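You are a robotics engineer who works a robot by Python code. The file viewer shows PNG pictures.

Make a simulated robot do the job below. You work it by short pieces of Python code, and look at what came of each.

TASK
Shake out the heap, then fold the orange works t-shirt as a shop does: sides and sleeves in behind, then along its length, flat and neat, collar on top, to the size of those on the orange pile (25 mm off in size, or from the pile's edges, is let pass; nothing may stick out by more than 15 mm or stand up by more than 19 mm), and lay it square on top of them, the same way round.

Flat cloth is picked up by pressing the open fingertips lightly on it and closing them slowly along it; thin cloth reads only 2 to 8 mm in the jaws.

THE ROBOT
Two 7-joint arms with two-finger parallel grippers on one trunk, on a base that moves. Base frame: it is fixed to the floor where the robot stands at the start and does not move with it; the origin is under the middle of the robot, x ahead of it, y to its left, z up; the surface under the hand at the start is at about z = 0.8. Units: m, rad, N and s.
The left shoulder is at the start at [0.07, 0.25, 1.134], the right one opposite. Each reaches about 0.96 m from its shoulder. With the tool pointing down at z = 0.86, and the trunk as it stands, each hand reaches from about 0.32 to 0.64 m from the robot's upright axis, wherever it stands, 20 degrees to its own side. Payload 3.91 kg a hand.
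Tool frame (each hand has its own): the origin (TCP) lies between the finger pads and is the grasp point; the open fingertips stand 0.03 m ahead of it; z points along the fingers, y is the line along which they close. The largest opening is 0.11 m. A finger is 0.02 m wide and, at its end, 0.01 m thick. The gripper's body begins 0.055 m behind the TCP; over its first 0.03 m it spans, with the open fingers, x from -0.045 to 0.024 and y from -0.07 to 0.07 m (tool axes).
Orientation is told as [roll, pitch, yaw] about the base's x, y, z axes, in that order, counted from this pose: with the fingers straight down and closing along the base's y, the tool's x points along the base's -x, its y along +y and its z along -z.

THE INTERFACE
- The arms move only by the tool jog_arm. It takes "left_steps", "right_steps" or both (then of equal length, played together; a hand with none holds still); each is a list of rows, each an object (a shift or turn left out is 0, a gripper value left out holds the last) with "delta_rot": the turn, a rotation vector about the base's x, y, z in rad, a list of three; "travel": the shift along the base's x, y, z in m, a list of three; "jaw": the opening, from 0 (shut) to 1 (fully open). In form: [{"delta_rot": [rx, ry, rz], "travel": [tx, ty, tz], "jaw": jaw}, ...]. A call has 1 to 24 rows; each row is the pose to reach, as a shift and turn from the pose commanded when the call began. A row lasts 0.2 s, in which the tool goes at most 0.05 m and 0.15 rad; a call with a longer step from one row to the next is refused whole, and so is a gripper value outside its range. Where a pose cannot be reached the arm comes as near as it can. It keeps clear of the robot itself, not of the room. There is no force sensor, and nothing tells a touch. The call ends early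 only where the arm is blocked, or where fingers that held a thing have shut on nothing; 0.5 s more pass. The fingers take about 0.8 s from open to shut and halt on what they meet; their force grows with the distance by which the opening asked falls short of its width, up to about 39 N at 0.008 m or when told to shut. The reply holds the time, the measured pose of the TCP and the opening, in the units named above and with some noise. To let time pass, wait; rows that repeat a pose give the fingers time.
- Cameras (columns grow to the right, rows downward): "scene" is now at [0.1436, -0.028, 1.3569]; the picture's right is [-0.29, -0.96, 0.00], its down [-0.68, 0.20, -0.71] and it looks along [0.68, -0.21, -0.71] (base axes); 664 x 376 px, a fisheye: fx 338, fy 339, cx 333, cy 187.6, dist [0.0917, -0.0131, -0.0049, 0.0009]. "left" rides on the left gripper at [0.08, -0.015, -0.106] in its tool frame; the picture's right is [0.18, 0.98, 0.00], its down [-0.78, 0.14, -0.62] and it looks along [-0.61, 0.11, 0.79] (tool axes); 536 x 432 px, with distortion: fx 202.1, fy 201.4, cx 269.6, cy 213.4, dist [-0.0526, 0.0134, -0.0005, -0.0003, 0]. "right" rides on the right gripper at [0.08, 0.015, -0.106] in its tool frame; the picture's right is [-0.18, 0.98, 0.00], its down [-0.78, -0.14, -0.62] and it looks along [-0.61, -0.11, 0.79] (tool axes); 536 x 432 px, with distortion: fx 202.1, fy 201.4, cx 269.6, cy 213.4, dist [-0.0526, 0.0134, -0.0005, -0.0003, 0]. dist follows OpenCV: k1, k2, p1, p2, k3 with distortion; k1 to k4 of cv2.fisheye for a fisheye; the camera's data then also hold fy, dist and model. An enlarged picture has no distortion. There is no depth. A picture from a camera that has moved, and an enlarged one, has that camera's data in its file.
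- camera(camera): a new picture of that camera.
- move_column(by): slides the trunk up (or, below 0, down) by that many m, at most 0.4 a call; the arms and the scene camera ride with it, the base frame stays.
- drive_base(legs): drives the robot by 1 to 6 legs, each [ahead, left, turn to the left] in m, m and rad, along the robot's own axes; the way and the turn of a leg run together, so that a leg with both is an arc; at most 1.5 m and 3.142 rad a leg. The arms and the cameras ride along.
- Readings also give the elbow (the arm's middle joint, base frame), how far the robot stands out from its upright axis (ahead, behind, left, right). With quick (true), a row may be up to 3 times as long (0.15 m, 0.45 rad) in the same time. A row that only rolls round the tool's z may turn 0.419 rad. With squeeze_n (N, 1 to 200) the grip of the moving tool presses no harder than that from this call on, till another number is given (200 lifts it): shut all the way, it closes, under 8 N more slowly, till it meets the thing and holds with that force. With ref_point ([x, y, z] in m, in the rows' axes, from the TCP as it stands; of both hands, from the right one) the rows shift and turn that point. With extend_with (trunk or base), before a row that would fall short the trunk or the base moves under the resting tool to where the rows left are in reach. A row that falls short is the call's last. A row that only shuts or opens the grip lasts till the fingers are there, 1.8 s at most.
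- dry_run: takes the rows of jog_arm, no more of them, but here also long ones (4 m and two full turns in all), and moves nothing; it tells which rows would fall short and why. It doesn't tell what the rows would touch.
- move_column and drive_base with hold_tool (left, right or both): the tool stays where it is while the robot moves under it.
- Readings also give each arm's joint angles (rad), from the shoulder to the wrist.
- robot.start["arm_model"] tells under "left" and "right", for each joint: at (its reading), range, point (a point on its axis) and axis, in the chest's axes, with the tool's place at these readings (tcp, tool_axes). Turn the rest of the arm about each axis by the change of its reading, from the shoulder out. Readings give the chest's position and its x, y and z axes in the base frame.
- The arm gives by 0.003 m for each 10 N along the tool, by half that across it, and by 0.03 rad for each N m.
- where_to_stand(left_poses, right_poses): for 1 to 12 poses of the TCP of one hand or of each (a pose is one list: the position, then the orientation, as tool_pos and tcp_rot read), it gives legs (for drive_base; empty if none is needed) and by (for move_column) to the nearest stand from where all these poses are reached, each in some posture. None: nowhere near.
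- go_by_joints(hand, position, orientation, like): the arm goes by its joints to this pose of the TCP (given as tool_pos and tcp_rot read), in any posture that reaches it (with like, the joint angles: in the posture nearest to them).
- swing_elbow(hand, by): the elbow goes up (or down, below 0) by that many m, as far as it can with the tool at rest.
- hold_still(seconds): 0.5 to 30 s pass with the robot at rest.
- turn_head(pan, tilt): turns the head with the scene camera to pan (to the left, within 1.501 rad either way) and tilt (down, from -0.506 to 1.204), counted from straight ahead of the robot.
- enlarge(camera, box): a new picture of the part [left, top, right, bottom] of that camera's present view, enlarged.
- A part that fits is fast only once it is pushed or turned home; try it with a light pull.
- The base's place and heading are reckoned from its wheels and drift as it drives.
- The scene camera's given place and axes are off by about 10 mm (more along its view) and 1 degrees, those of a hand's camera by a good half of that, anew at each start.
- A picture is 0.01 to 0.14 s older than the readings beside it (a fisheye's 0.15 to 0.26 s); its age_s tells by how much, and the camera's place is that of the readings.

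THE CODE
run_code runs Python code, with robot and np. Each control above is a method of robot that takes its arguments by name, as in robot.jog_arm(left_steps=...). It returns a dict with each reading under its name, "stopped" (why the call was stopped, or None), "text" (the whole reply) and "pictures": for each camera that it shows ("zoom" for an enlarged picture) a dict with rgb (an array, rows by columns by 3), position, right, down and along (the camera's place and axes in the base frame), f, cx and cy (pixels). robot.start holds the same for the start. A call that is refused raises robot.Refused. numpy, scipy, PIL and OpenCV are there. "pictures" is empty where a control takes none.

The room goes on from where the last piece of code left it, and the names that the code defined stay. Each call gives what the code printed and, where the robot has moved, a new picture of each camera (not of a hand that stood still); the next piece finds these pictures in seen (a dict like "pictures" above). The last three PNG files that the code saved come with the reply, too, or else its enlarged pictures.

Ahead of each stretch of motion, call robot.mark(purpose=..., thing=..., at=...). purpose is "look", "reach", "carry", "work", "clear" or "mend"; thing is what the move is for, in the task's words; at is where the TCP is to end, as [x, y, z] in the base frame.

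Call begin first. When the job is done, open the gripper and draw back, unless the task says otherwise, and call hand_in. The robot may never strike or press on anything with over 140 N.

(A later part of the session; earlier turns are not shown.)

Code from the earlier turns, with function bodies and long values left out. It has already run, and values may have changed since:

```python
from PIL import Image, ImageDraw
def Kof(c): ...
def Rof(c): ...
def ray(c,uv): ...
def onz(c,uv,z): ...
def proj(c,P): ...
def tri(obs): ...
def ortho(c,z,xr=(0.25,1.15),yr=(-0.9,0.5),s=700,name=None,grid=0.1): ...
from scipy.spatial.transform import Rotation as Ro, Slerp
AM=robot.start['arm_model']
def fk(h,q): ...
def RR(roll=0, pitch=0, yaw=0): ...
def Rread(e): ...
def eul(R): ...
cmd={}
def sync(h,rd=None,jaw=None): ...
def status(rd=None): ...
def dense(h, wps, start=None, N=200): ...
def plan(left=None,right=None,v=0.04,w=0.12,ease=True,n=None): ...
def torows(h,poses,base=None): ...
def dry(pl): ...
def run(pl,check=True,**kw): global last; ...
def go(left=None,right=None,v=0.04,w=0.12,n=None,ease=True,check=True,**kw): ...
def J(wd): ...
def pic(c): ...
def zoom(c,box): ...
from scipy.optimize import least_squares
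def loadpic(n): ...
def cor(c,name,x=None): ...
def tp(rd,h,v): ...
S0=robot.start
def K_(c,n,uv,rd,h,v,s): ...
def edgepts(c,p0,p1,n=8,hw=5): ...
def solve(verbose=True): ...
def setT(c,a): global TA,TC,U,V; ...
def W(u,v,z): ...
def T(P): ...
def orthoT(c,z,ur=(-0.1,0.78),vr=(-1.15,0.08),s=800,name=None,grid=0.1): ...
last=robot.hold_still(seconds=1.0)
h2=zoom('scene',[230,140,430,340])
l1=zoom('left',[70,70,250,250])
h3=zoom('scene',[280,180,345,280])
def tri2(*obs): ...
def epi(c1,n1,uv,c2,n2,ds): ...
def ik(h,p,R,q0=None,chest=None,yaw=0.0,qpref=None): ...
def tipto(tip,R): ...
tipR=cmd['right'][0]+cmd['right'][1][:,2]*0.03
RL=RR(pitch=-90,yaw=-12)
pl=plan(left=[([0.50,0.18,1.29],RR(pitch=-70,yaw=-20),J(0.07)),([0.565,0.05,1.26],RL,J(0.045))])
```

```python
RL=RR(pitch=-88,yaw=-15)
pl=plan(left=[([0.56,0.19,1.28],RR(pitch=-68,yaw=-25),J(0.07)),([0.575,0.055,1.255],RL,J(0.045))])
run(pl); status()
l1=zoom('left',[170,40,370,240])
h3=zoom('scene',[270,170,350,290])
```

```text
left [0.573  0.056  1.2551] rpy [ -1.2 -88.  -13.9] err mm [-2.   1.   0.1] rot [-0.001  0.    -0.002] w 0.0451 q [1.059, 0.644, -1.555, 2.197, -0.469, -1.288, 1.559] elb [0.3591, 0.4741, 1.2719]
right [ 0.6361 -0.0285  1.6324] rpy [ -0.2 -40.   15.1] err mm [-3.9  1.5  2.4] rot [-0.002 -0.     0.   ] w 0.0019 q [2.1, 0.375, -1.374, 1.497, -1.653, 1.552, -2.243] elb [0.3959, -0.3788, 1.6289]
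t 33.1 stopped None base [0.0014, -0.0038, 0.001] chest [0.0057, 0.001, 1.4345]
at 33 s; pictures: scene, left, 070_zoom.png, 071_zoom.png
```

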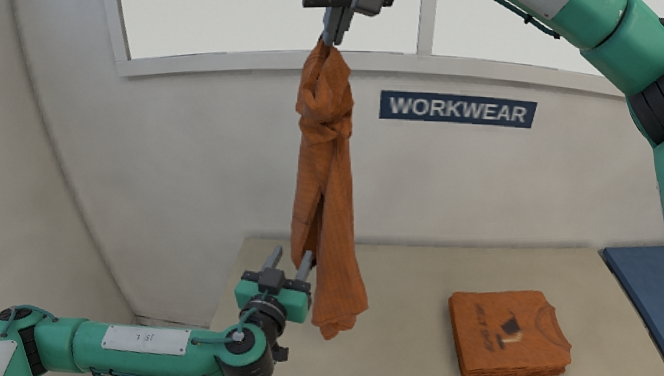

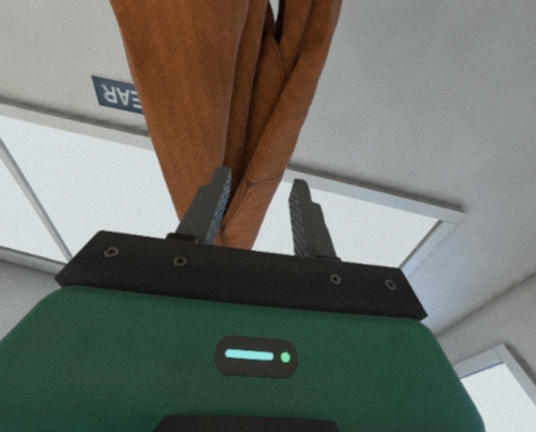

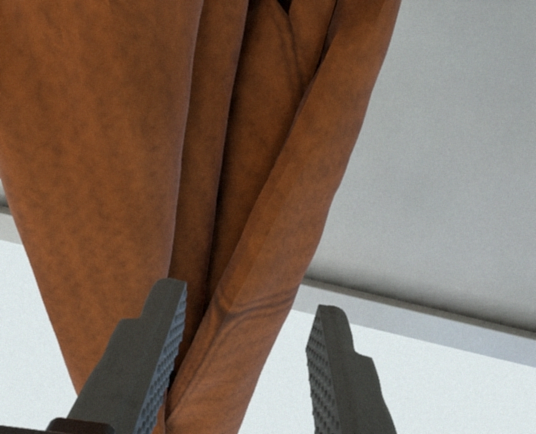

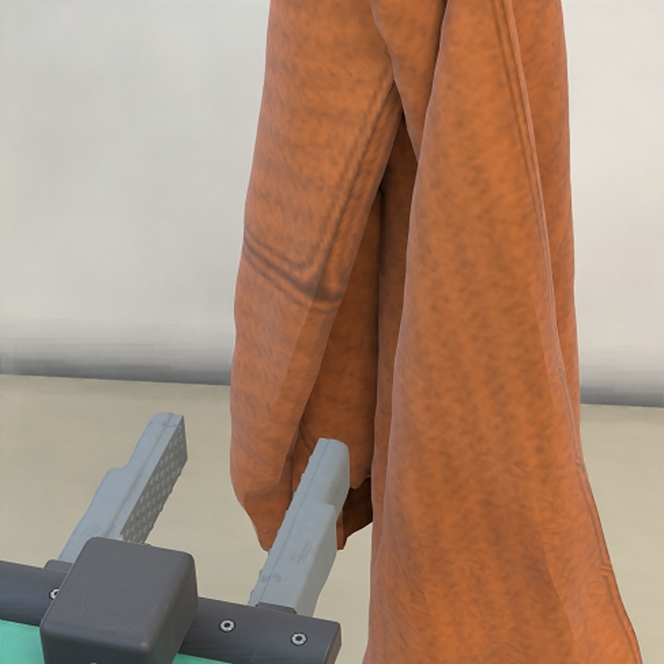

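```python
print(tri2((h3,'scene',(313,294)),(l1,'left',(227,314))))
print(tri2((h3,'scene',(246,250)),(l1,'left',(296,299))))
print(tri2((h3,'scene',(342,298)),(l1,'left',(215,298))))
print(tri2((h3,'scene',(395,85)),(l1,'left',(170,418))))
for s in (-1,1): print(tp(last,'left',(0,s*0.0225,0.03)))
print(proj(cor(h3,'scene'),[tp(last,'left',(-0.01,s*0.0225,0.03)) for s in (1,-1)]))
```

```text
(array([0.6483, 0.0268, 1.2812]), [[np.float64(-2.0), np.float64(-0.5)], [np.float64(-1.3), np.float64(-0.6)]])
(array([0.6786, 0.0533, 1.2774]), [[np.float64(-6.0), np.float64(-0.7)], [np.float64(-3.7), np.float64(-1.6)]])
(array([0.652 , 0.0178, 1.2765]), [[np.float64(-4.3), np.float64(-1.3)], [np.float64(-2.9), np.float64(-1.3)]])
(array([ 0.6522, -0.0018,  1.3642]), [[np.float64(-5.1), np.float64(-1.5)], [np.float64(-2.6), np.float64(-1.0)]])
[0.59607203 0.02645552 1.25407299]
[0.60781396 0.06989658 1.25404011]
[[178.75601983 414.00339978]
 [309.36747394 435.94309615]]
at 33 s; pictures: none, as the robot has not moved
```

```python
robot.mark(purpose='reach',thing='free shoulder of the t-shirt',at=[0.645,0.034,1.283])
RL=RR(pitch=-88,yaw=-4)
go(left=[([0.605,0.038,1.278],RL,J(0.045)),([0.646,0.035,1.283],RL,J(0.045))],v=0.025)
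l1=zoom('left',[170,60,370,260])
h3=zoom('scene',[270,170,350,290])
```

```text
at 35 s; pictures: scene, left, 075_zoom.png, 076_zoom.png
```

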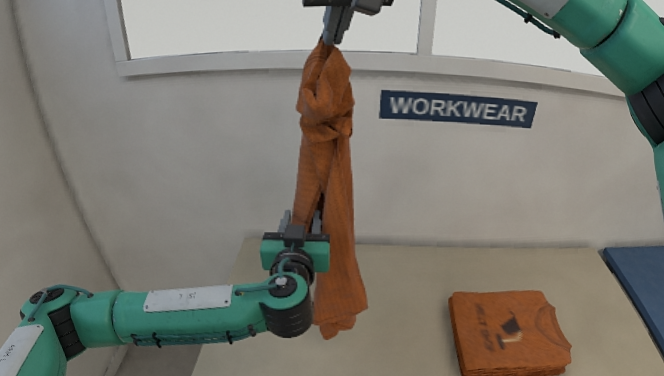

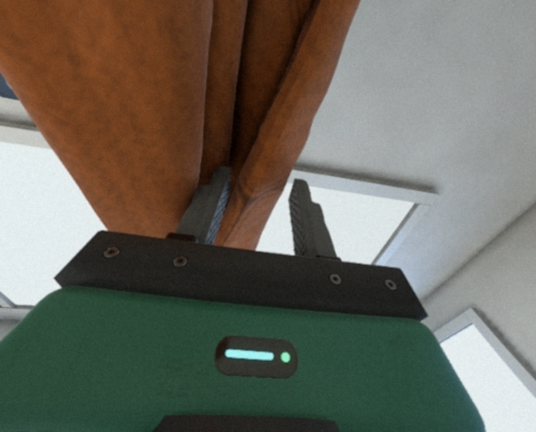

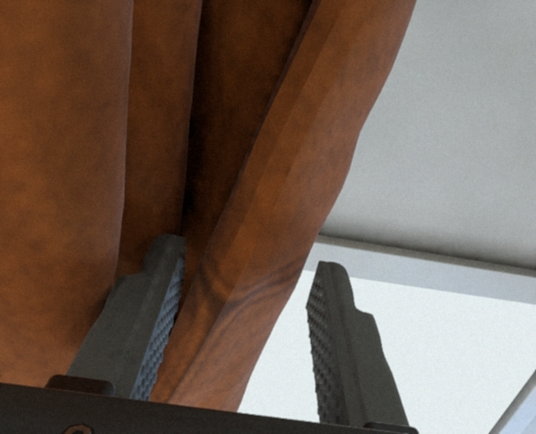

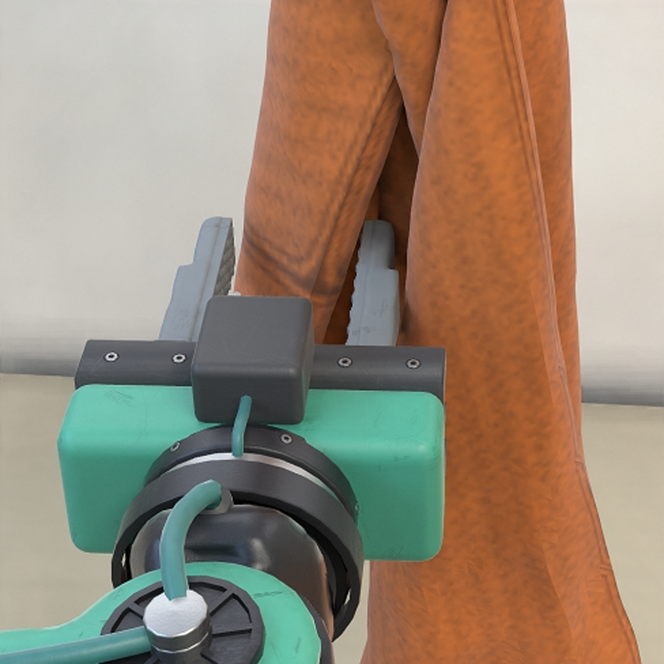

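```python
def grip(left=None,right=None,**kw):
    pl={}
    if left is not None: pl['left']=[(cmd['left'][0],cmd['left'][1],left)]
    if right is not None: pl['right']=[(cmd['right'][0],cmd['right'][1],right)]
    run(pl,check=False,**kw); print('widths',last['left_gripper_width'],last['right_gripper_width'],'t',last['time_s'])
def lean(R,ax,deg): return Ro.from_rotvec(np.radians(deg)*np.array(ax,float)).as_matrix()@R
grip(left=0.0)
assert 0.0005<last['left_gripper_width']<0.012
robot.mark(purpose='work',thing='shake out the t-shirt: open it by its shoulders',at=[0.64,0.21,1.62])
RL2=lean(RR(yaw=-90),(0,1,0),-35)
Rm=Slerp([0,1],Ro.from_matrix([cmd['left'][1],RL2]))(0.5).as_matrix()
pl=plan(left=[([0.64,0.16,1.41],Rm),([0.64,0.21,1.62],RL2)],right=[([0.64,-0.06,1.63],None),([0.64,-0.11,1.63],None)])
run(pl);status()
h1=zoom('scene',[170,10,460,330])
```

```text
widths 0.0026 0.0019 t 36.6
left [0.6391 0.2106 1.62  ] rpy [ 35.1  -0.1 -90.1] err mm [-0.9  0.6  0. ] rot [-0.002 -0.001 -0.001] w 0.0026 q [2.175, 0.684, -1.503, 1.585, 1.564, -1.628, -0.67] elb [0.3351, 0.4869, 1.6179]
right [ 0.6384 -0.1099  1.6308] rpy [ -0.3 -40.1  15.1] err mm [-1.6  0.1  0.8] rot [-0.003 -0.003 -0.001] w 0.0019 q [2.08, 0.546, -1.353, 1.578, -1.635, 1.559, -2.334] elb [0.375, -0.4409, 1.6099]
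t 41.1 stopped None base [0.0014, -0.0038, 0.001] chest [0.0061, 0.0004, 1.4335]
at 41 s; pictures: scene, right, left, 081_zoom.png
```

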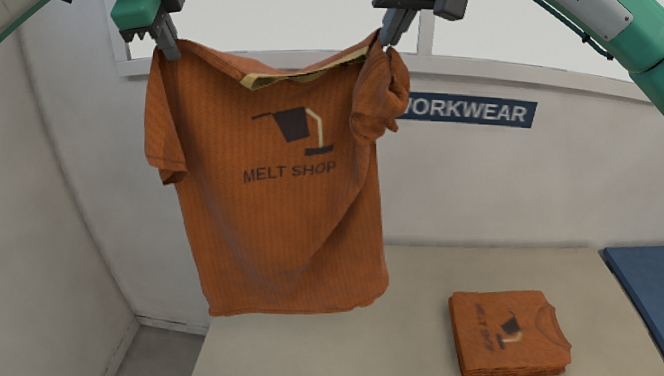

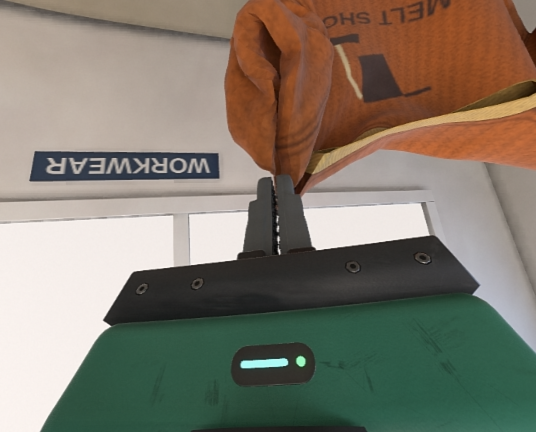

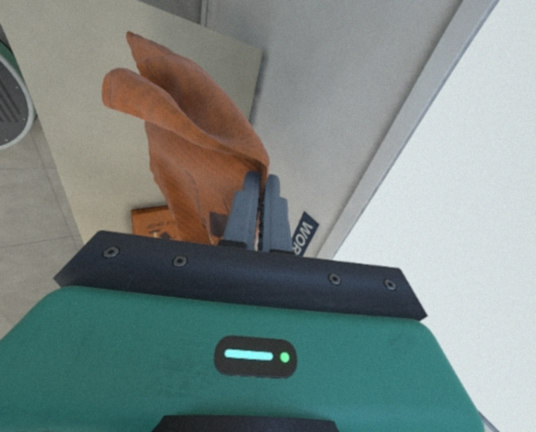

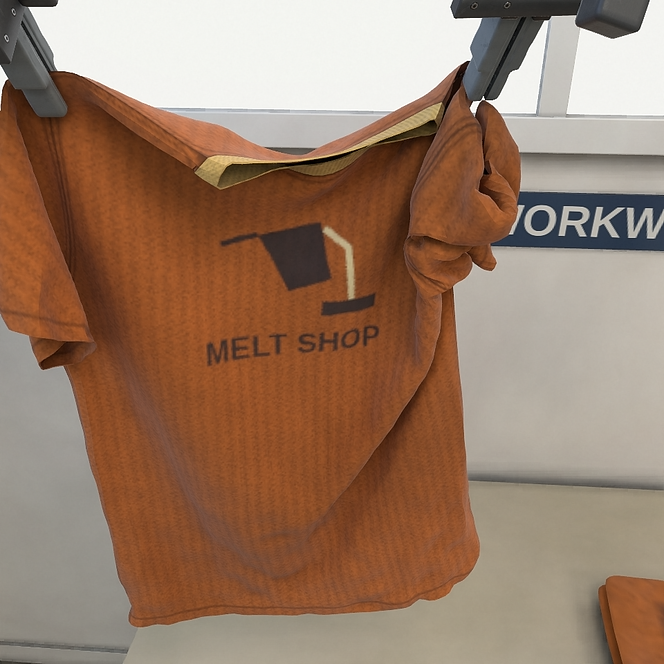

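```python
B2=dict(seen)
h2=zoom('scene',[320,20,440,160])
r1=zoom('right',[190,0,390,200])
l1=zoom('left',[90,20,300,250])
```

```text
at 44 s; pictures: 083_zoom.png, 084_zoom.png, 085_zoom.png
```

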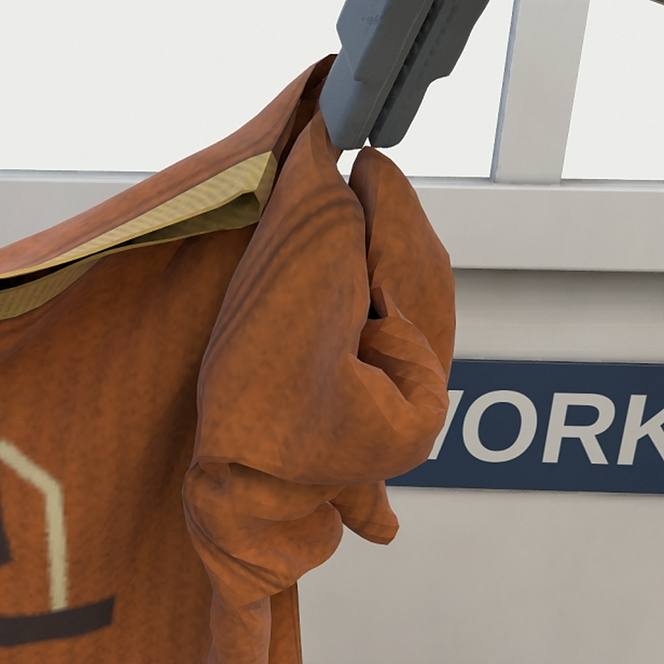

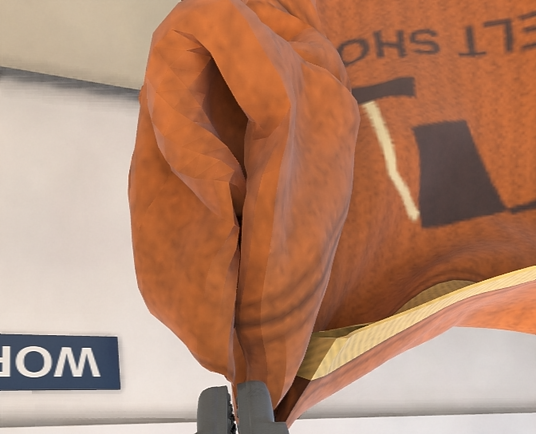

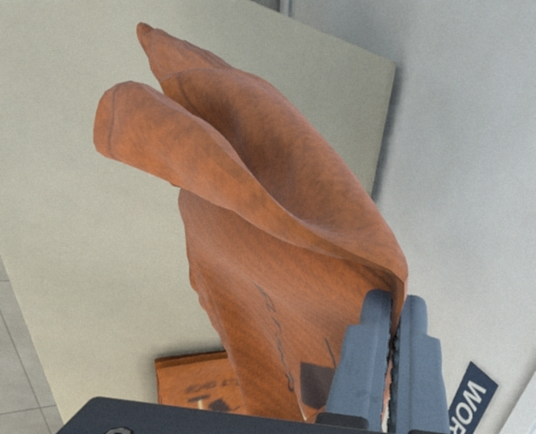

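```python
robot.mark(purpose='clear',thing='doubled shoulder of the t-shirt',at=[0.56,-0.30,1.45])
grip(right=J(0.05))
pl=plan(left=[([0.64,0.18,1.67],None),([0.64,0.06,1.70],None)],right=[([0.58,-0.19,1.64],RR(pitch=-45,yaw=20)),([0.56,-0.30,1.45],RR(pitch=-70,yaw=40))])
run(pl)
robot.mark(purpose='work',thing='shake out the t-shirt',at=list(cmd['left'][0]))
p,R,j=cmd['left']
seq=[0.08,0.08,-0.06,-0.06,0.08,0.08,-0.06,-0.06,0.08,0.08,-0.06,-0.06,0]
run({'left':[(p+[0,0,b],R,0.0) for b in seq]},quick=True)
last=robot.hold_still(seconds=1.0)
status()
h1=zoom('scene',[170,10,460,330])
```

```text
widths 0.0026 0.0502 t 44.5
left [0.6382 0.0598 1.7008] rpy [ 34.9   0.  -90. ] err mm [-1.8 -0.2  0.8] rot [-0.     0.002  0.001] w 0.0026 q [2.271, 0.3, -1.48, 1.244, 1.614, -1.707, -0.618] elb [0.365, 0.349, 1.685]
right [ 0.5573 -0.2993  1.4508] rpy [  0.3 -70.   39. ] err mm [-2.7  0.7  0.8] rot [ 0.001  0.001 -0.012] w 0.0502 q [1.288, 1.433, -1.009, 2.19, -1.566, 0.604, -3.009] elb [0.1422, -0.6441, 1.424]
t 53.5 stopped None base [0.0014, -0.0038, 0.001] chest [0.0048, -0.0019, 1.4331]
at 54 s; pictures: scene, right, left, 092_zoom.png
```

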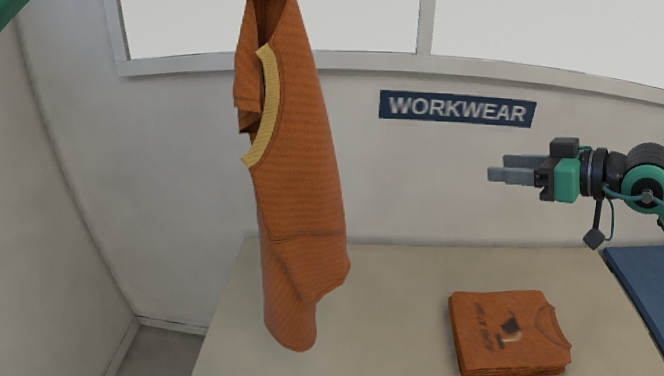

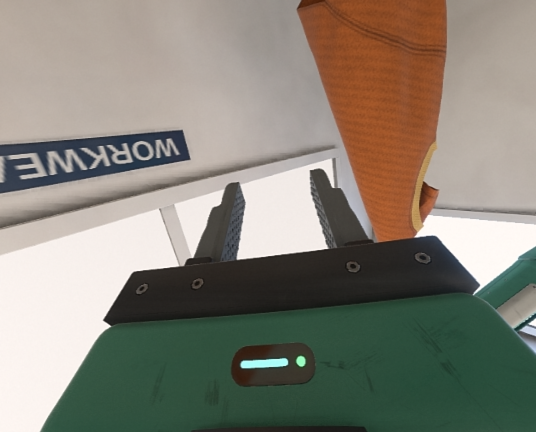

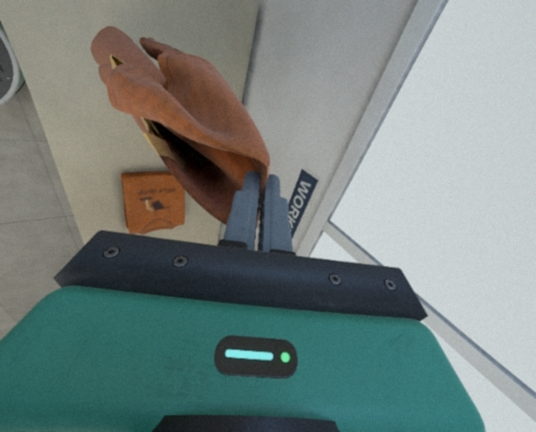

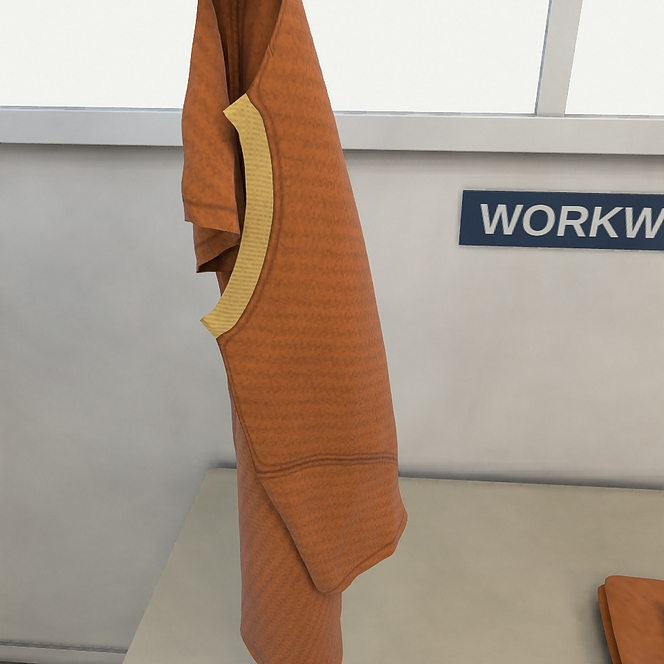

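```python
def rollz(R,deg): return R@Ro.from_euler('z',deg,degrees=True).as_matrix()
tipL=cmd['left'][0]+cmd['left'][1][:,2]*0.03
Ls=[lean(RR(yaw=y),(0.5,0.866,0),-a) for y,a in ((-30,32),(30,28),(90,25))]
Rs=[rollz(RR(pitch=-72,yaw=40),60),rollz(RR(pitch=-75,yaw=40),120),rollz(RR(pitch=-75,yaw=40),180)]
robot.mark(purpose='reach',thing='hem corner of the t-shirt',at=[0.52,-0.18,1.13])
pl=plan(left=[(tipto(tipL+[0,0,0.01*i],R),R) for i,R in enumerate(Ls)],
        right=[([0.55,-0.28,1.35],Rs[0]),([0.53,-0.23,1.23],Rs[1]),([0.52,-0.18,1.13],Rs[2],J(0.05))],w=0.14)
print(len(pl['left']))
run(pl); last=robot.hold_still(seconds=1.0); status()
h1=zoom('scene',[170,60,460,376])
```

```text
25
DRY: left hand would fall short: row 23, 24 (row 23: joint 7 at its end (1 is at the shoulder); short by 0.0 m and 0.855 rad; another posture of the arm reaches the last pose; with extend_with the robot looks for a place from which the rows are in reach)
Traceback (most recent call last):
  File "code31", line 10, in <module>
    run(pl); last=robot.hold_still(seconds=1.0); status()
    ~~~^^^^
  File "code7", line 62, in run
    print('DRY:',t); raise RuntimeError('not reachable')
                     ^^^^^^^^^^^^^^^^^^^^^^^^^^^^^^^^^^^
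RuntimeError: not reachable
at 54 s; pictures: scene
```

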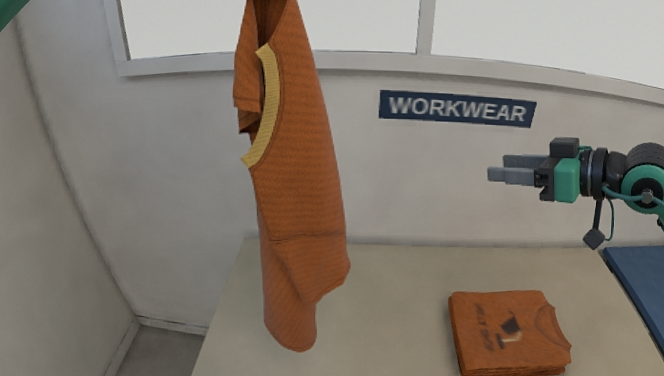

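```python
def ikpath(h,poses,step=3,**kw):
    q=np.array(last[h+'_joint angles'])
    for i,(p,R,j) in enumerate(poses):
        s=ik(h,p,R,q0=q,**kw); q=s[0]
        if i%step==0 or i==len(poses)-1: print(h,i,np.round(p,3),s)
ikpath('left',pl['left']); ikpath('right',pl['right'])
print([np.round(x['delta_rot'],2).tolist() for x in torows('left',pl['left'])][-5:])
```

```text
left 0 [0.64  0.061 1.7  ] (array([ 2.26,  0.29, -1.48,  1.22,  1.62, -1.7 , -0.57]), np.float64(0.0), np.float64(0.0), array([0.37, 0.35, 1.68]))
left 3 [0.642 0.065 1.7  ] (array([ 2.24,  0.3 , -1.45,  1.18,  1.69, -1.7 , -0.21]), np.float64(0.0), np.float64(0.0), array([0.37, 0.35, 1.68]))
left 6 [0.643 0.067 1.701] (array([ 2.21,  0.33, -1.42,  1.17,  1.76, -1.66,  0.15]), np.float64(0.0), np.float64(0.0), array([0.38, 0.36, 1.67]))
left 9 [0.644 0.068 1.701] (array([ 2.2 ,  0.36, -1.41,  1.18,  1.79, -1.62,  0.54]), np.float64(0.0), np.float64(0.0), array([0.38, 0.37, 1.66]))
left 12 [0.644 0.068 1.705] (array([ 2.23,  0.34, -1.44,  1.14,  1.82, -1.64,  0.93]), np.float64(0.0), np.float64(0.0), array([0.37, 0.36, 1.67]))
left 15 [0.645 0.067 1.711] (array([ 2.24,  0.31, -1.47,  1.09,  1.86, -1.66,  1.31]), np.float64(0.0), np.float64(0.0), array([0.37, 0.35, 1.68]))
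left 18 [0.645 0.067 1.715] (array([ 2.27,  0.29, -1.5 ,  1.05,  1.89, -1.67,  1.69]), np.float64(0.0), np.float64(0.0), array([0.37, 0.35, 1.68]))
left 21 [0.646 0.067 1.719] (array([ 2.29,  0.28, -1.53,  1.01,  1.92, -1.69,  2.08]), np.float64(0.0), np.float64(0.0), array([0.36, 0.34, 1.69]))
left 24 [0.646 0.066 1.723] (array([ 2.3 ,  0.26, -1.56,  0.97,  1.95, -1.7 ,  2.39]), np.float64(0.0), np.float64(0.0), array([0.36, 0.33, 1.7 ]))
right 0 [ 0.56  -0.3    1.444] (array([ 1.11,  1.41, -0.85,  2.17, -1.57,  0.61, -2.98]), np.float64(0.2), np.float64(0.002), array([ 0.15, -0.64,  1.41]))
right 3 [ 0.557 -0.295  1.411] (array([ 1.05,  1.43, -0.89,  2.2 , -1.62,  0.51, -2.61]), np.float64(0.0), np.float64(0.0), array([ 0.14, -0.64,  1.41]))
right 6 [ 0.553 -0.287  1.375] (array([ 0.97,  1.43, -0.93,  2.23, -1.76,  0.41, -2.17]), np.float64(0.0), np.float64(0.0), array([ 0.14, -0.64,  1.4 ]))
right 9 [ 0.548 -0.276  1.336] (array([ 0.84,  1.41, -0.92,  2.25, -1.98,  0.33, -1.66]), np.float64(0.0), np.float64(0.0), array([ 0.14, -0.64,  1.39]))
right 12 [ 0.54  -0.257  1.288] (array([ 0.57,  1.34, -0.77,  2.26, -2.28,  0.3 , -1.09]), np.float64(0.0), np.float64(0.0), array([ 0.14, -0.64,  1.35]))
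right 15 [ 0.531 -0.235  1.241] (array([ 0.27,  1.18, -0.56,  2.26, -2.43,  0.34, -0.72]), np.float64(0.0), np.float64(0.0), array([ 0.13, -0.62,  1.28]))
right 18 [ 0.526 -0.215  1.199] (array([ 0.11,  1.  , -0.46,  2.23, -2.43,  0.39, -0.5 ]), np.float64(0.0), np.float64(0.0), array([ 0.11, -0.58,  1.22]))
right 21 [ 0.522 -0.196  1.16 ] (array([ 0.01,  0.83, -0.4 ,  2.19, -2.39,  0.43, -0.31]), np.float64(0.0), np.float64(0.0), array([ 0.09, -0.54,  1.16]))
right 24 [ 0.52 -0.18  1.13] (array([-0.05,  0.7 , -0.35,  2.15, -2.34,  0.47, -0.16]), np.float64(0.0), np.float64(0.0), array([ 0.08, -0.5 ,  1.12]))
[[-1.38, 0.35, 2.35], [-1.42, 0.35, 2.48], [-1.46, 0.34, 2.61], [1.5, -0.33, -2.74], [1.45, -0.32, -2.69]]
at 54 s; pictures: none, as the robot has not moved
```

```python
def torows(h,poses,base=None):
    p0,Rb,_=base or cmd[h]; out=[];prev=np.zeros(3)
    for p,R,j in poses:
        rv=Ro.from_matrix(R@Rb.T).as_rotvec();a=np.linalg.norm(rv)
        if a>1e-6:
            alt=rv*(a-2*np.pi)/a
            if np.linalg.norm(alt-prev)<np.linalg.norm(rv-prev): rv=alt
        prev=rv
        out.append({'travel':[float(x) for x in p-p0],'delta_rot':[float(x) for x in rv],'jaw':float(np.clip(j,0,1))})
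    return out
pl=plan(left=[(tipto(tipL+[0,0,0.01*i],R),R) for i,R in enumerate(Ls)],
        right=[([0.55,-0.28,1.35],Rs[0]),([0.53,-0.23,1.23],Rs[1]),([0.52,-0.18,1.13],Rs[2],J(0.05))],w=0.145,n=24)
print(max(np.linalg.norm(Ro.from_matrix(a[1]@b[1].T).as_rotvec()) for h in pl for a,b in zip(pl[h][1:],pl[h][:-1])))
run(pl); last=robot.hold_still(seconds=1.0); status()
h1=zoom('scene',[170,60,460,376])
```

```text
0.14180863902771054
left [0.6442 0.0677 1.7231] rpy [-21.9  11.9  87.5] err mm [-2.   1.4  0.5] rot [ 0.006  0.001 -0.002] w 0.0026 q [2.307, 0.272, -1.545, 0.995, 1.95, -1.707, 2.4] elb [0.359, 0.338, 1.697]
right [ 0.5184 -0.1794  1.1315] rpy [   0.    75.  -139.9] err mm [-1.6  0.6  1.5] rot [ 0.    -0.     0.001] w 0.0502 q [-0.061, 0.688, -0.337, 2.166, -2.342, 0.48, -0.171] elb [0.07, -0.499, 1.1199]
t 61.2 stopped None base [0.0014, -0.0038, 0.001] chest [0.0046, -0.0011, 1.4336]
at 61 s; pictures: scene, right, left, 099_zoom.png
```

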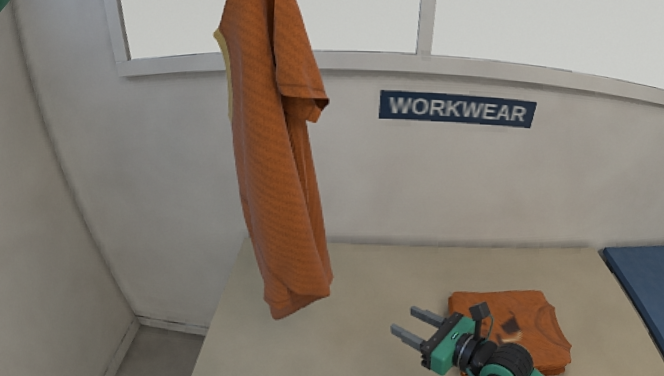

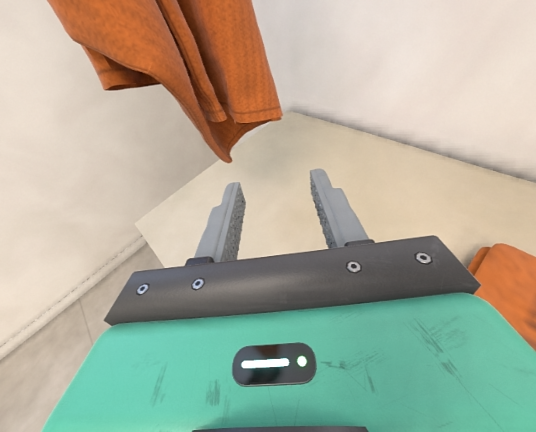

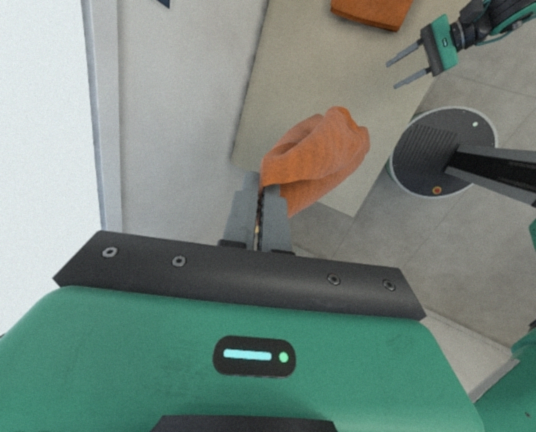

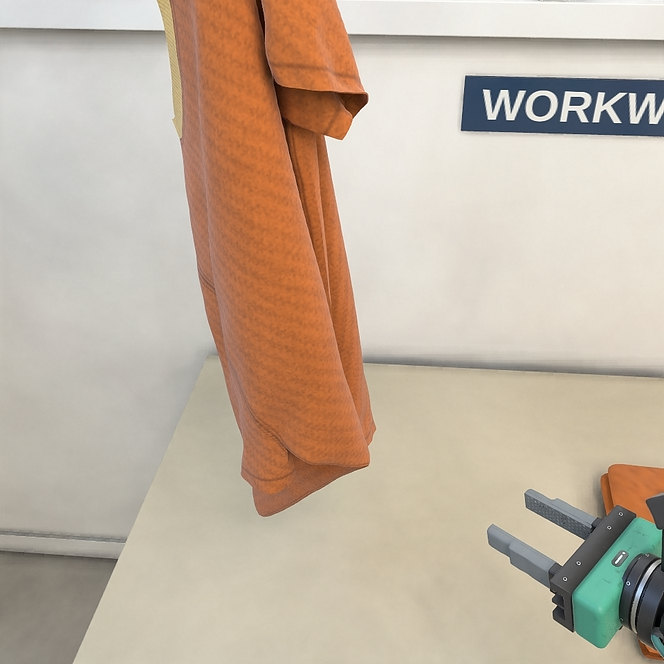

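```python
B3=dict(seen)
r1=zoom('right',[130,0,320,180])
h2=zoom('scene',[255,215,365,325])
h3=zoom('scene',[240,80,370,260])
```

```text
at 64 s; pictures: 101_zoom.png, 102_zoom.png, 103_zoom.png
```

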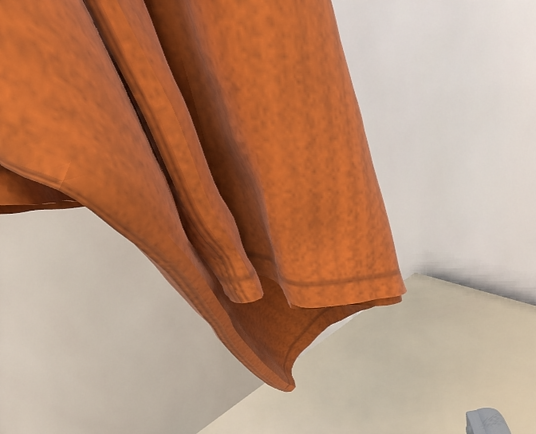

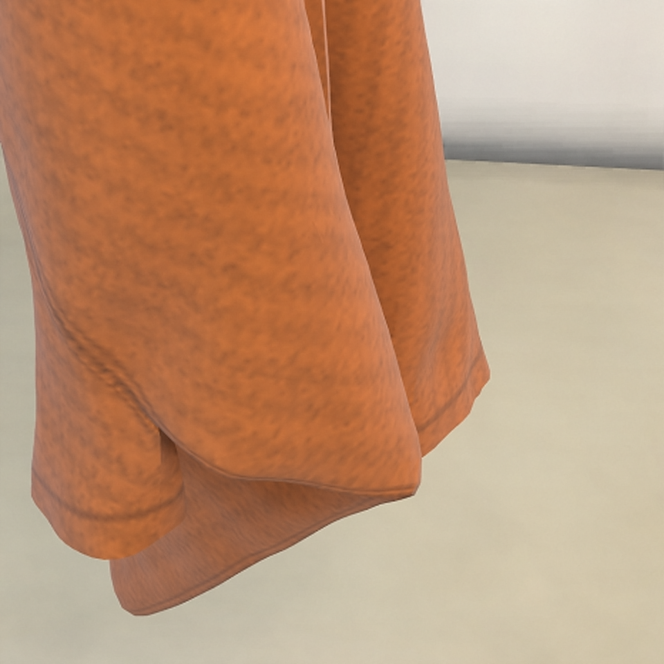

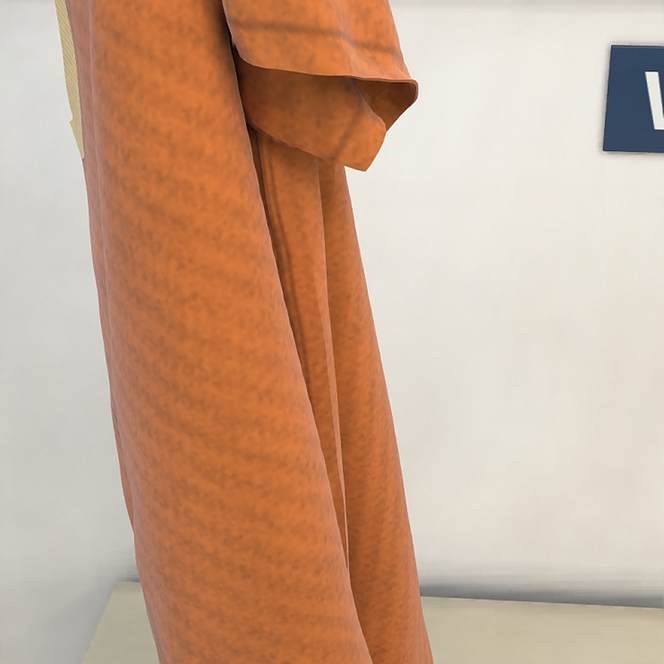

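```python
print('far flute',tri2((h2,'scene',(489,372)),(r1,'right',(405,290))))
print('low',tri2((h2,'scene',(135,614)),(r1,'right',(291,389))))
print(epi(r1,'right',(245,298),h2,'scene',np.arange(0.36,0.54,0.02)))
print(epi(r1,'right',(215,275),h2,'scene',np.arange(0.36,0.54,0.02)))
print(epi(h2,'scene',(415,492),r1,'right',np.arange(0.6,0.85,0.03)))
print(tp(last,'left',(0,0,0.03)))
```

```text
far flute (array([ 0.7071, -0.0391,  1.0658]), [[np.float64(4.4), np.float64(-13.7)], [np.float64(-5.0), np.float64(7.5)]])
low (array([0.6924, 0.1196, 0.934 ]), [[np.float64(1.6), np.float64(-16.7)], [np.float64(-2.7), np.float64(5.9)]])
[[ 6.400e-01  4.300e-02  1.086e+00  2.880e+02  4.630e+02]
 [ 6.500e-01  5.800e-02  1.078e+00  2.500e+02  4.580e+02]
 [ 6.600e-01  7.400e-02  1.069e+00  2.130e+02  4.530e+02]
 [ 6.690e-01  8.900e-02  1.061e+00  1.780e+02  4.480e+02]
 [ 6.790e-01  1.050e-01  1.053e+00  1.430e+02  4.430e+02]
 [ 6.890e-01  1.200e-01  1.045e+00  1.100e+02  4.380e+02]
 [ 6.980e-01  1.360e-01  1.037e+00  7.700e+01  4.340e+02]
 [ 7.080e-01  1.510e-01  1.029e+00  4.600e+01  4.290e+02]
 [ 7.180e-01  1.670e-01  1.020e+00  1.500e+01  4.250e+02]
 [ 7.270e-01  1.820e-01  1.012e+00 -1.500e+01  4.210e+02]]
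[[ 6.330e-01  5.500e-02  1.103e+00  2.510e+02  4.490e+02]
 [ 6.430e-01  7.100e-02  1.096e+00  2.110e+02  4.430e+02]
 [ 6.520e-01  8.800e-02  1.089e+00  1.720e+02  4.370e+02]
 [ 6.610e-01  1.040e-01  1.082e+00  1.340e+02  4.310e+02]
 [ 6.700e-01  1.200e-01  1.074e+00  9.700e+01  4.260e+02]
 [ 6.800e-01  1.360e-01  1.067e+00  6.100e+01  4.200e+02]
 [ 6.890e-01  1.520e-01  1.060e+00  2.600e+01  4.150e+02]
 [ 6.980e-01  1.690e-01  1.053e+00 -8.000e+00  4.100e+02]
 [ 7.070e-01  1.850e-01  1.046e+00 -4.000e+01  4.050e+02]
 [ 7.170e-01  2.010e-01  1.038e+00 -7.200e+01  4.010e+02]]
[[ 5.270e-01 -6.000e-03  1.210e+00 -5.200e+01  1.390e+02]
 [ 5.460e-01 -6.000e-03  1.187e+00  5.000e+01  1.960e+02]
 [ 5.650e-01 -6.000e-03  1.163e+00  1.250e+02  2.380e+02]
 [ 5.830e-01 -6.000e-03  1.139e+00  1.840e+02  2.710e+02]
 [ 6.020e-01 -6.000e-03  1.116e+00  2.300e+02  2.980e+02]
 [ 6.200e-01 -6.000e-03  1.092e+00  2.680e+02  3.190e+02]
 [ 6.390e-01 -5.000e-03  1.069e+00  3.000e+02  3.370e+02]
 [ 6.570e-01 -5.000e-03  1.045e+00  3.260e+02  3.520e+02]
 [ 6.760e-01 -5.000e-03  1.022e+00  3.490e+02  3.640e+02]]
[0.65515    0.06149561 1.69586761]
at 64 s; pictures: none, as the robot has not moved
```

```python
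robot.mark(purpose='reach',thing='hem corner of the t-shirt',at=[0.645,0.045,1.085])
RRh=rollz(RR(pitch=-92,yaw=62),180)
go(right=[([0.582,-0.07,1.075],RRh,J(0.04))]); status()
r2=zoom('right',[170,30,370,230])
h2b=zoom('scene',[255,215,385,345])
```

```text
left [0.6449 0.0676 1.7229] rpy [-21.9  11.9  87.5] err mm [-1.3  1.3  0.3] rot [ 0.006  0.001 -0.002] w 0.0026 q [2.309, 0.272, -1.545, 0.998, 1.95, -1.707, 2.402] elb [0.359, 0.338, 1.697]
right [ 0.5806 -0.0689  1.0769] rpy [-177.5   88.    64.6] err mm [-1.4  1.1  1.9] rot [0.001 0.001 0.002] w 0.0406 q [0.916, 0.759, -1.655, 1.651, -2.206, -0.501, 0.059] elb [0.31, -0.5111, 1.2471]
t 65.6 stopped None base [0.0014, -0.0038, 0.001] chest [0.0061, -0.0008, 1.4333]
at 66 s; pictures: scene, right, 106_zoom.png, 107_zoom.png
```

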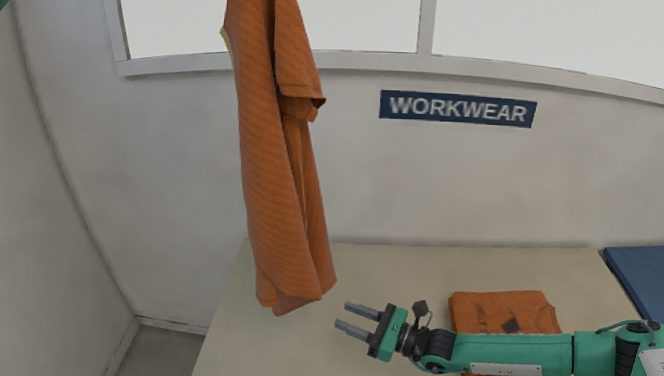

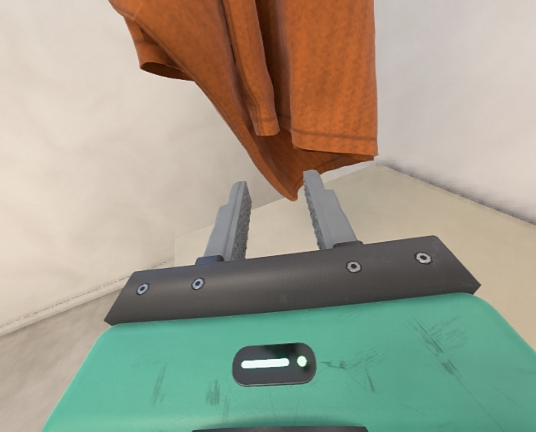

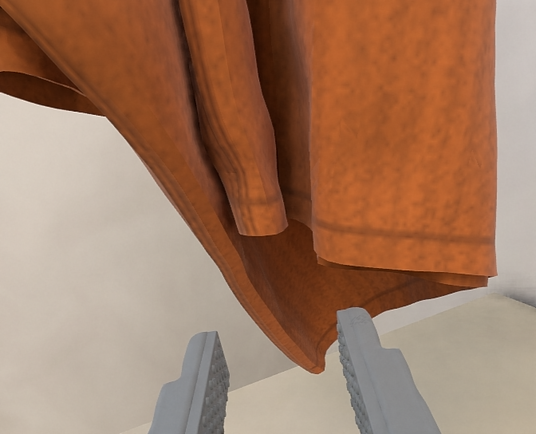

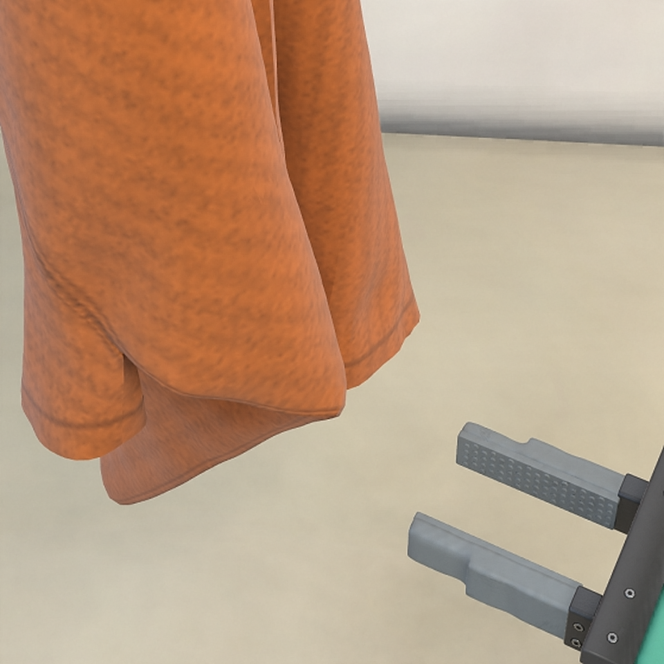

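```python
import time
print(tri2((r1,'right',(232,300)),(r2,'right',(241,235))))
print(tri2((r1,'right',(262,297)),(r2,'right',(287,228))))
print(tri2((r1,'right',(291,305)),(r2,'right',(317,255))))
print(tri2((r1,'right',(405,290)),(r2,'right',(496,275))))
print(tri2((r1,'right',(291,389)),(r2,'right',(318,373))))
ims=[]
for i in range(3):
    c=zoom('right',[225,60,315,150]); ims.append(c); time.sleep(0.4)
Image.fromarray(np.hstack([c['rgb'] for c in ims])).save('sw.png')
```

```text
(array([0.6127, 0.0132, 1.1045]), [[np.float64(-0.3), np.float64(0.6)], [np.float64(0.6), np.float64(-0.7)]])
(array([ 0.6246, -0.0037,  1.1051]), [[np.float64(1.8), np.float64(-2.3)], [np.float64(-3.3), np.float64(2.7)]])
(array([ 0.6355, -0.0107,  1.0934]), [[np.float64(-0.6), np.float64(0.8)], [np.float64(1.1), np.float64(-1.0)]])
(array([ 0.7308, -0.0249,  1.0565]), [[np.float64(-0.5), np.float64(-0.1)], [np.float64(0.8), np.float64(0.2)]])
(array([0.7024, 0.1242, 0.9353]), [[np.float64(0.2), np.float64(-1.7)], [np.float64(-0.8), np.float64(1.7)]])
at 67 s; pictures: sw.png
```

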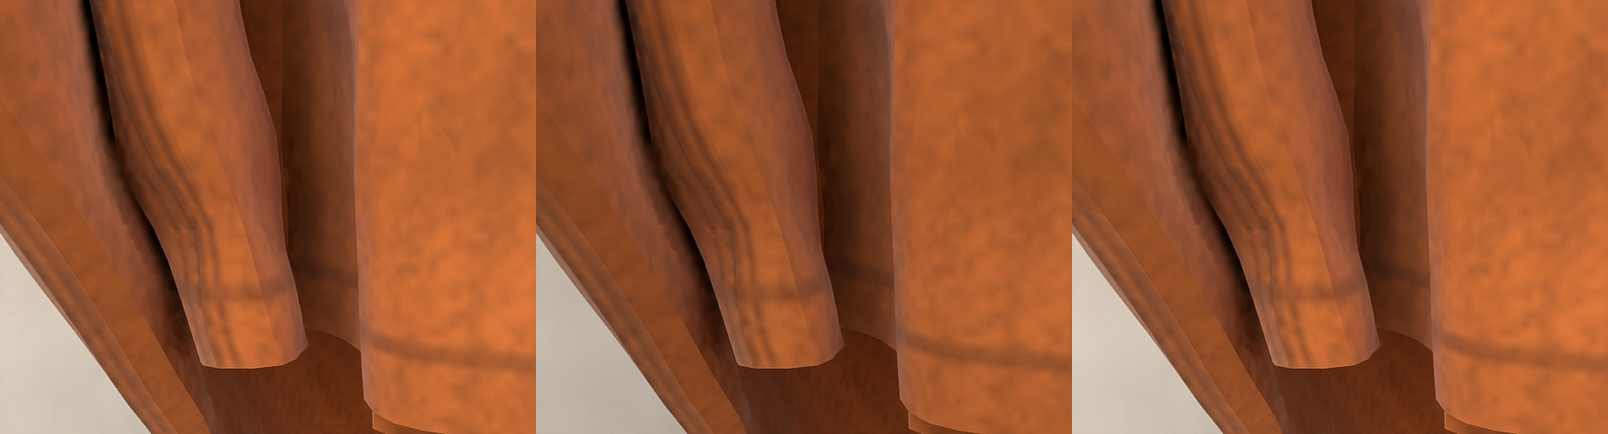

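```python
def curvex(c1,n1,uv,c2,n2,poly,ds=np.arange(0.1,1.0,0.001)):
    a=cor(c1,n1);b=cor(c2,n2);P=a['position']+np.outer(ds,ray(a,uv)[0]);q=proj(b,P)
    poly=np.array(poly,float);pp=np.concatenate([np.linspace(poly[i],poly[i+1],60) for i in range(len(poly)-1)])
    d=np.linalg.norm(q[:,None]-pp[None],axis=2).min(1);i=d.argmin();return np.round(P[i],3),round(d[i],1)
for uv in [(108,117),(130,140),(165,185),(200,235),(230,283)]:
    print(uv,curvex(r2,'right',uv,h2b,'scene',[(344,410),(300,426),(250,452),(180,487),(120,503)]))
f=RRh[:,2]
tgt=np.array([0.6185,0.0047,1.122])
go(right=[(tgt-f*0.06+[0,0,-0.005],RRh,J(0.03)),(tgt-f*0.035,RRh,J(0.03))],v=0.025)
r3=zoom('right',[200,80,350,230]); status()
```

```text
(108, 117) (array([0.571, 0.   , 1.154]), np.float64(0.3))
(130, 140) (array([0.576, 0.002, 1.147]), np.float64(0.2))
(165, 185) (array([0.585, 0.012, 1.131]), np.float64(0.3))
(200, 235) (array([0.598, 0.024, 1.107]), np.float64(0.5))
(230, 283) (array([0.612, 0.043, 1.075]), np.float64(0.6))
left [0.6453 0.0679 1.7229] rpy [-21.9  11.9  87.5] err mm [-0.9  1.6  0.3] rot [ 0.006  0.001 -0.002] w 0.0026 q [2.309, 0.272, -1.545, 0.997, 1.95, -1.707, 2.402] elb [0.359, 0.338, 1.697]
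right [ 0.6003 -0.0255  1.1219] rpy [-172.6   87.9   69.3] err mm [-1.8  0.7  1.1] rot [ 0.004  0.003 -0.002] w 0.0298 q [0.935, 0.696, -1.56, 1.689, -2.117, -0.358, -0.002] elb [0.327, -0.491, 1.244]
t 68.5 stopped None base [0.0014, -0.0038, 0.001] chest [0.0061, -0.0005, 1.4332]
at 68 s; pictures: scene, right, 114_zoom.png
```

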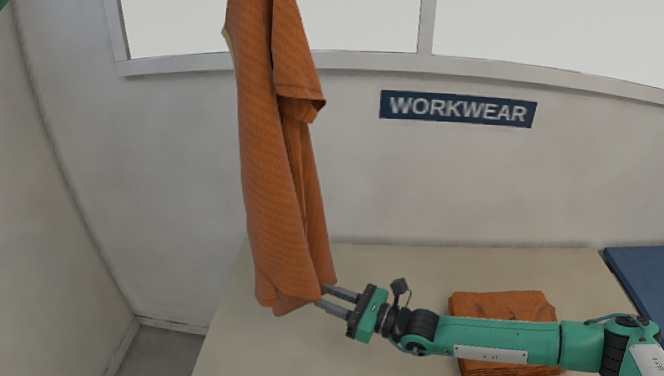

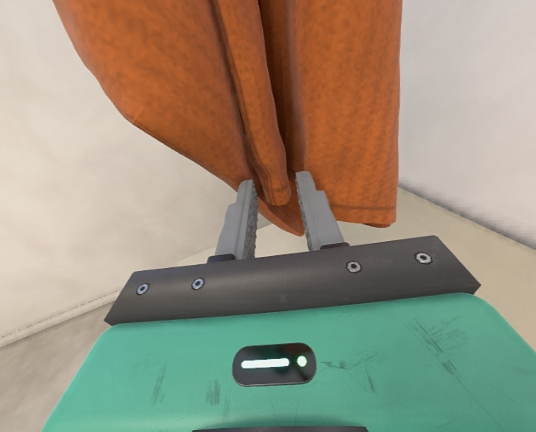

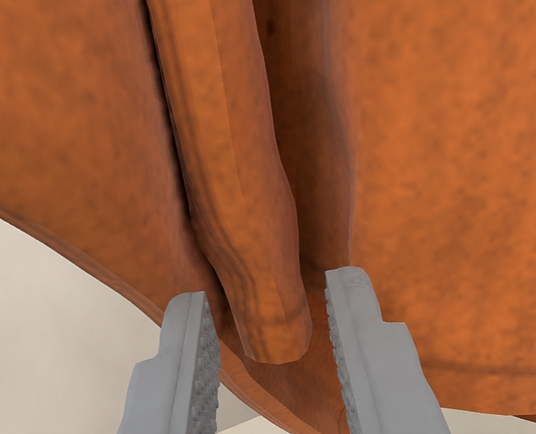

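```python
a,e=tri2((r2,'right',(241,235)),(r3,'right',(246,356)));b,e2=tri2((r2,'right',(265,236)),(r3,'right',(283,363)));c,e3=tri2((r2,'right',(287,228)),(r3,'right',(310,345)))
p=np.array(last['right_tool_pos']);R=Rread(last['right_tcp_rot'])
for q,ee in ((a,e),(b,e2),(c,e3)): print(q,ee,np.round(R.T@(q-p),4))
```

```text
[0.6136 0.0173 1.1033] [[np.float64(-0.7), np.float64(0.1)], [np.float64(1.0), np.float64(-0.2)]] [-0.0202 -0.0083  0.0433]
[0.6207 0.0073 1.1024] [[np.float64(-0.3), np.float64(0.1)], [np.float64(0.5), np.float64(-0.1)]] [-0.0209  0.0026  0.0378]
[0.6329 0.0105 1.1018] [[np.float64(-1.6), np.float64(0.3)], [np.float64(2.3), np.float64(-0.4)]] [-0.0217  0.0119  0.0463]
at 68 s; pictures: none, as the robot has not moved
```

```python
p,R,j=cmd['right']
go(right=[(p+R@np.array([-0.004,0.001,0.035]),R,J(0.028))],v=0.02)
r4=zoom('right',[200,80,350,230])
grip(right=0.0)
r5=zoom('right',[200,80,350,230])
```

```text
widths 0.0026 0.0026 t 72.2
at 72 s; pictures: scene, right, 118_zoom.png, 120_zoom.png
```

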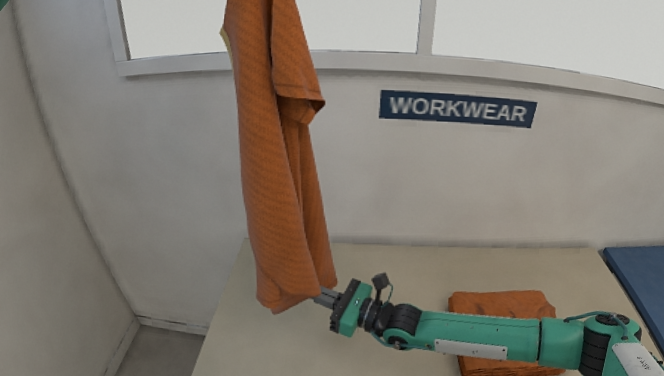

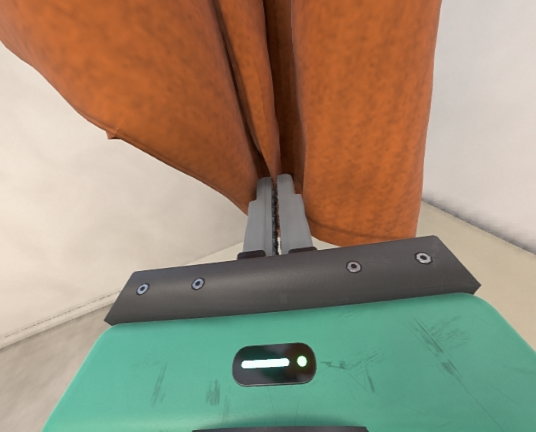

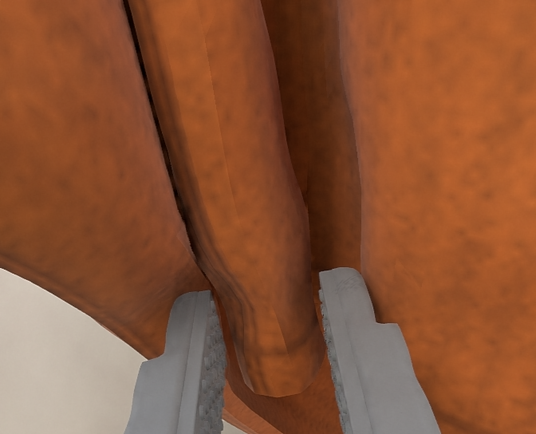

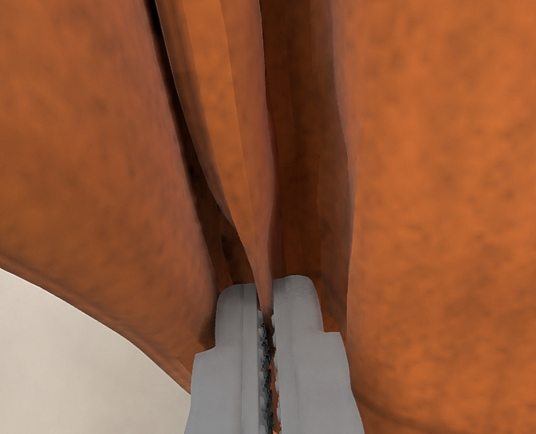

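```python
def tip(h): return cmd[h][0]+cmd[h][1][:,2]*0.03
tl,tr=tip('left'),tip('right'); print(tl,tr,np.linalg.norm(tl-tr))
RLf=lean(lean(RR(yaw=90-6),U,-35),V,-15); RRf=lean(lean(RR(yaw=-90-6),U,15),V,-15)
sL=Slerp([0,1],Ro.from_matrix([cmd['left'][1],RLf]));sR=Slerp([0,1],Ro.from_matrix([cmd['right'][1],RRf]))
m0=(tl+tr)/2;m1=np.array([0.62,0.0,1.50]);d0=(tl-tr)/np.linalg.norm(tl-tr)
Lw=[];Rw=[]
for s in np.linspace(0,1,7)[1:]:
    ang=np.arccos(d0@V);d=(np.sin((1-s)*ang)*d0+np.sin(s*ang)*V)/np.sin(ang);m=m0+(m1-m0)*s;D=0.565
    Ra,Rb=sL(s).as_matrix(),sR(s).as_matrix()
    Lw.append((tipto(m+d*D/2,Ra),Ra));Rw.append((tipto(m-d*D/2,Rb),Rb))
robot.mark(purpose='work',thing='shake out the t-shirt: spread it by one side',at=list(Rw[-1][0]))
pl=plan(left=Lw,right=Rw); print(len(pl['left']))
run(pl); status()
```

```text
[0.65720729 0.06       1.69542544] [0.63352405 0.03082608 1.11904942] 0.5775996249123195
15
DRY: right hand would fall short: row 7, 8, 9, 10, 11, 12, 13, 14, 15 (row 7: joint 3, 5 at its end (1 is at the shoulder); short by 0.004 m and 0.017 rad; another posture of the arm reaches the last pose; with extend_with the robot looks for a place from which the rows are in reach)
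Traceback (most recent call last):
  File "code41", line 14, in <module>
    run(pl); status()
    ~~~^^^^
  File "code7", line 62, in run
    print('DRY:',t); raise RuntimeError('not reachable')
                     ^^^^^^^^^^^^^^^^^^^^^^^^^^^^^^^^^^^
RuntimeError: not reachable
at 72 s; pictures: scene
```

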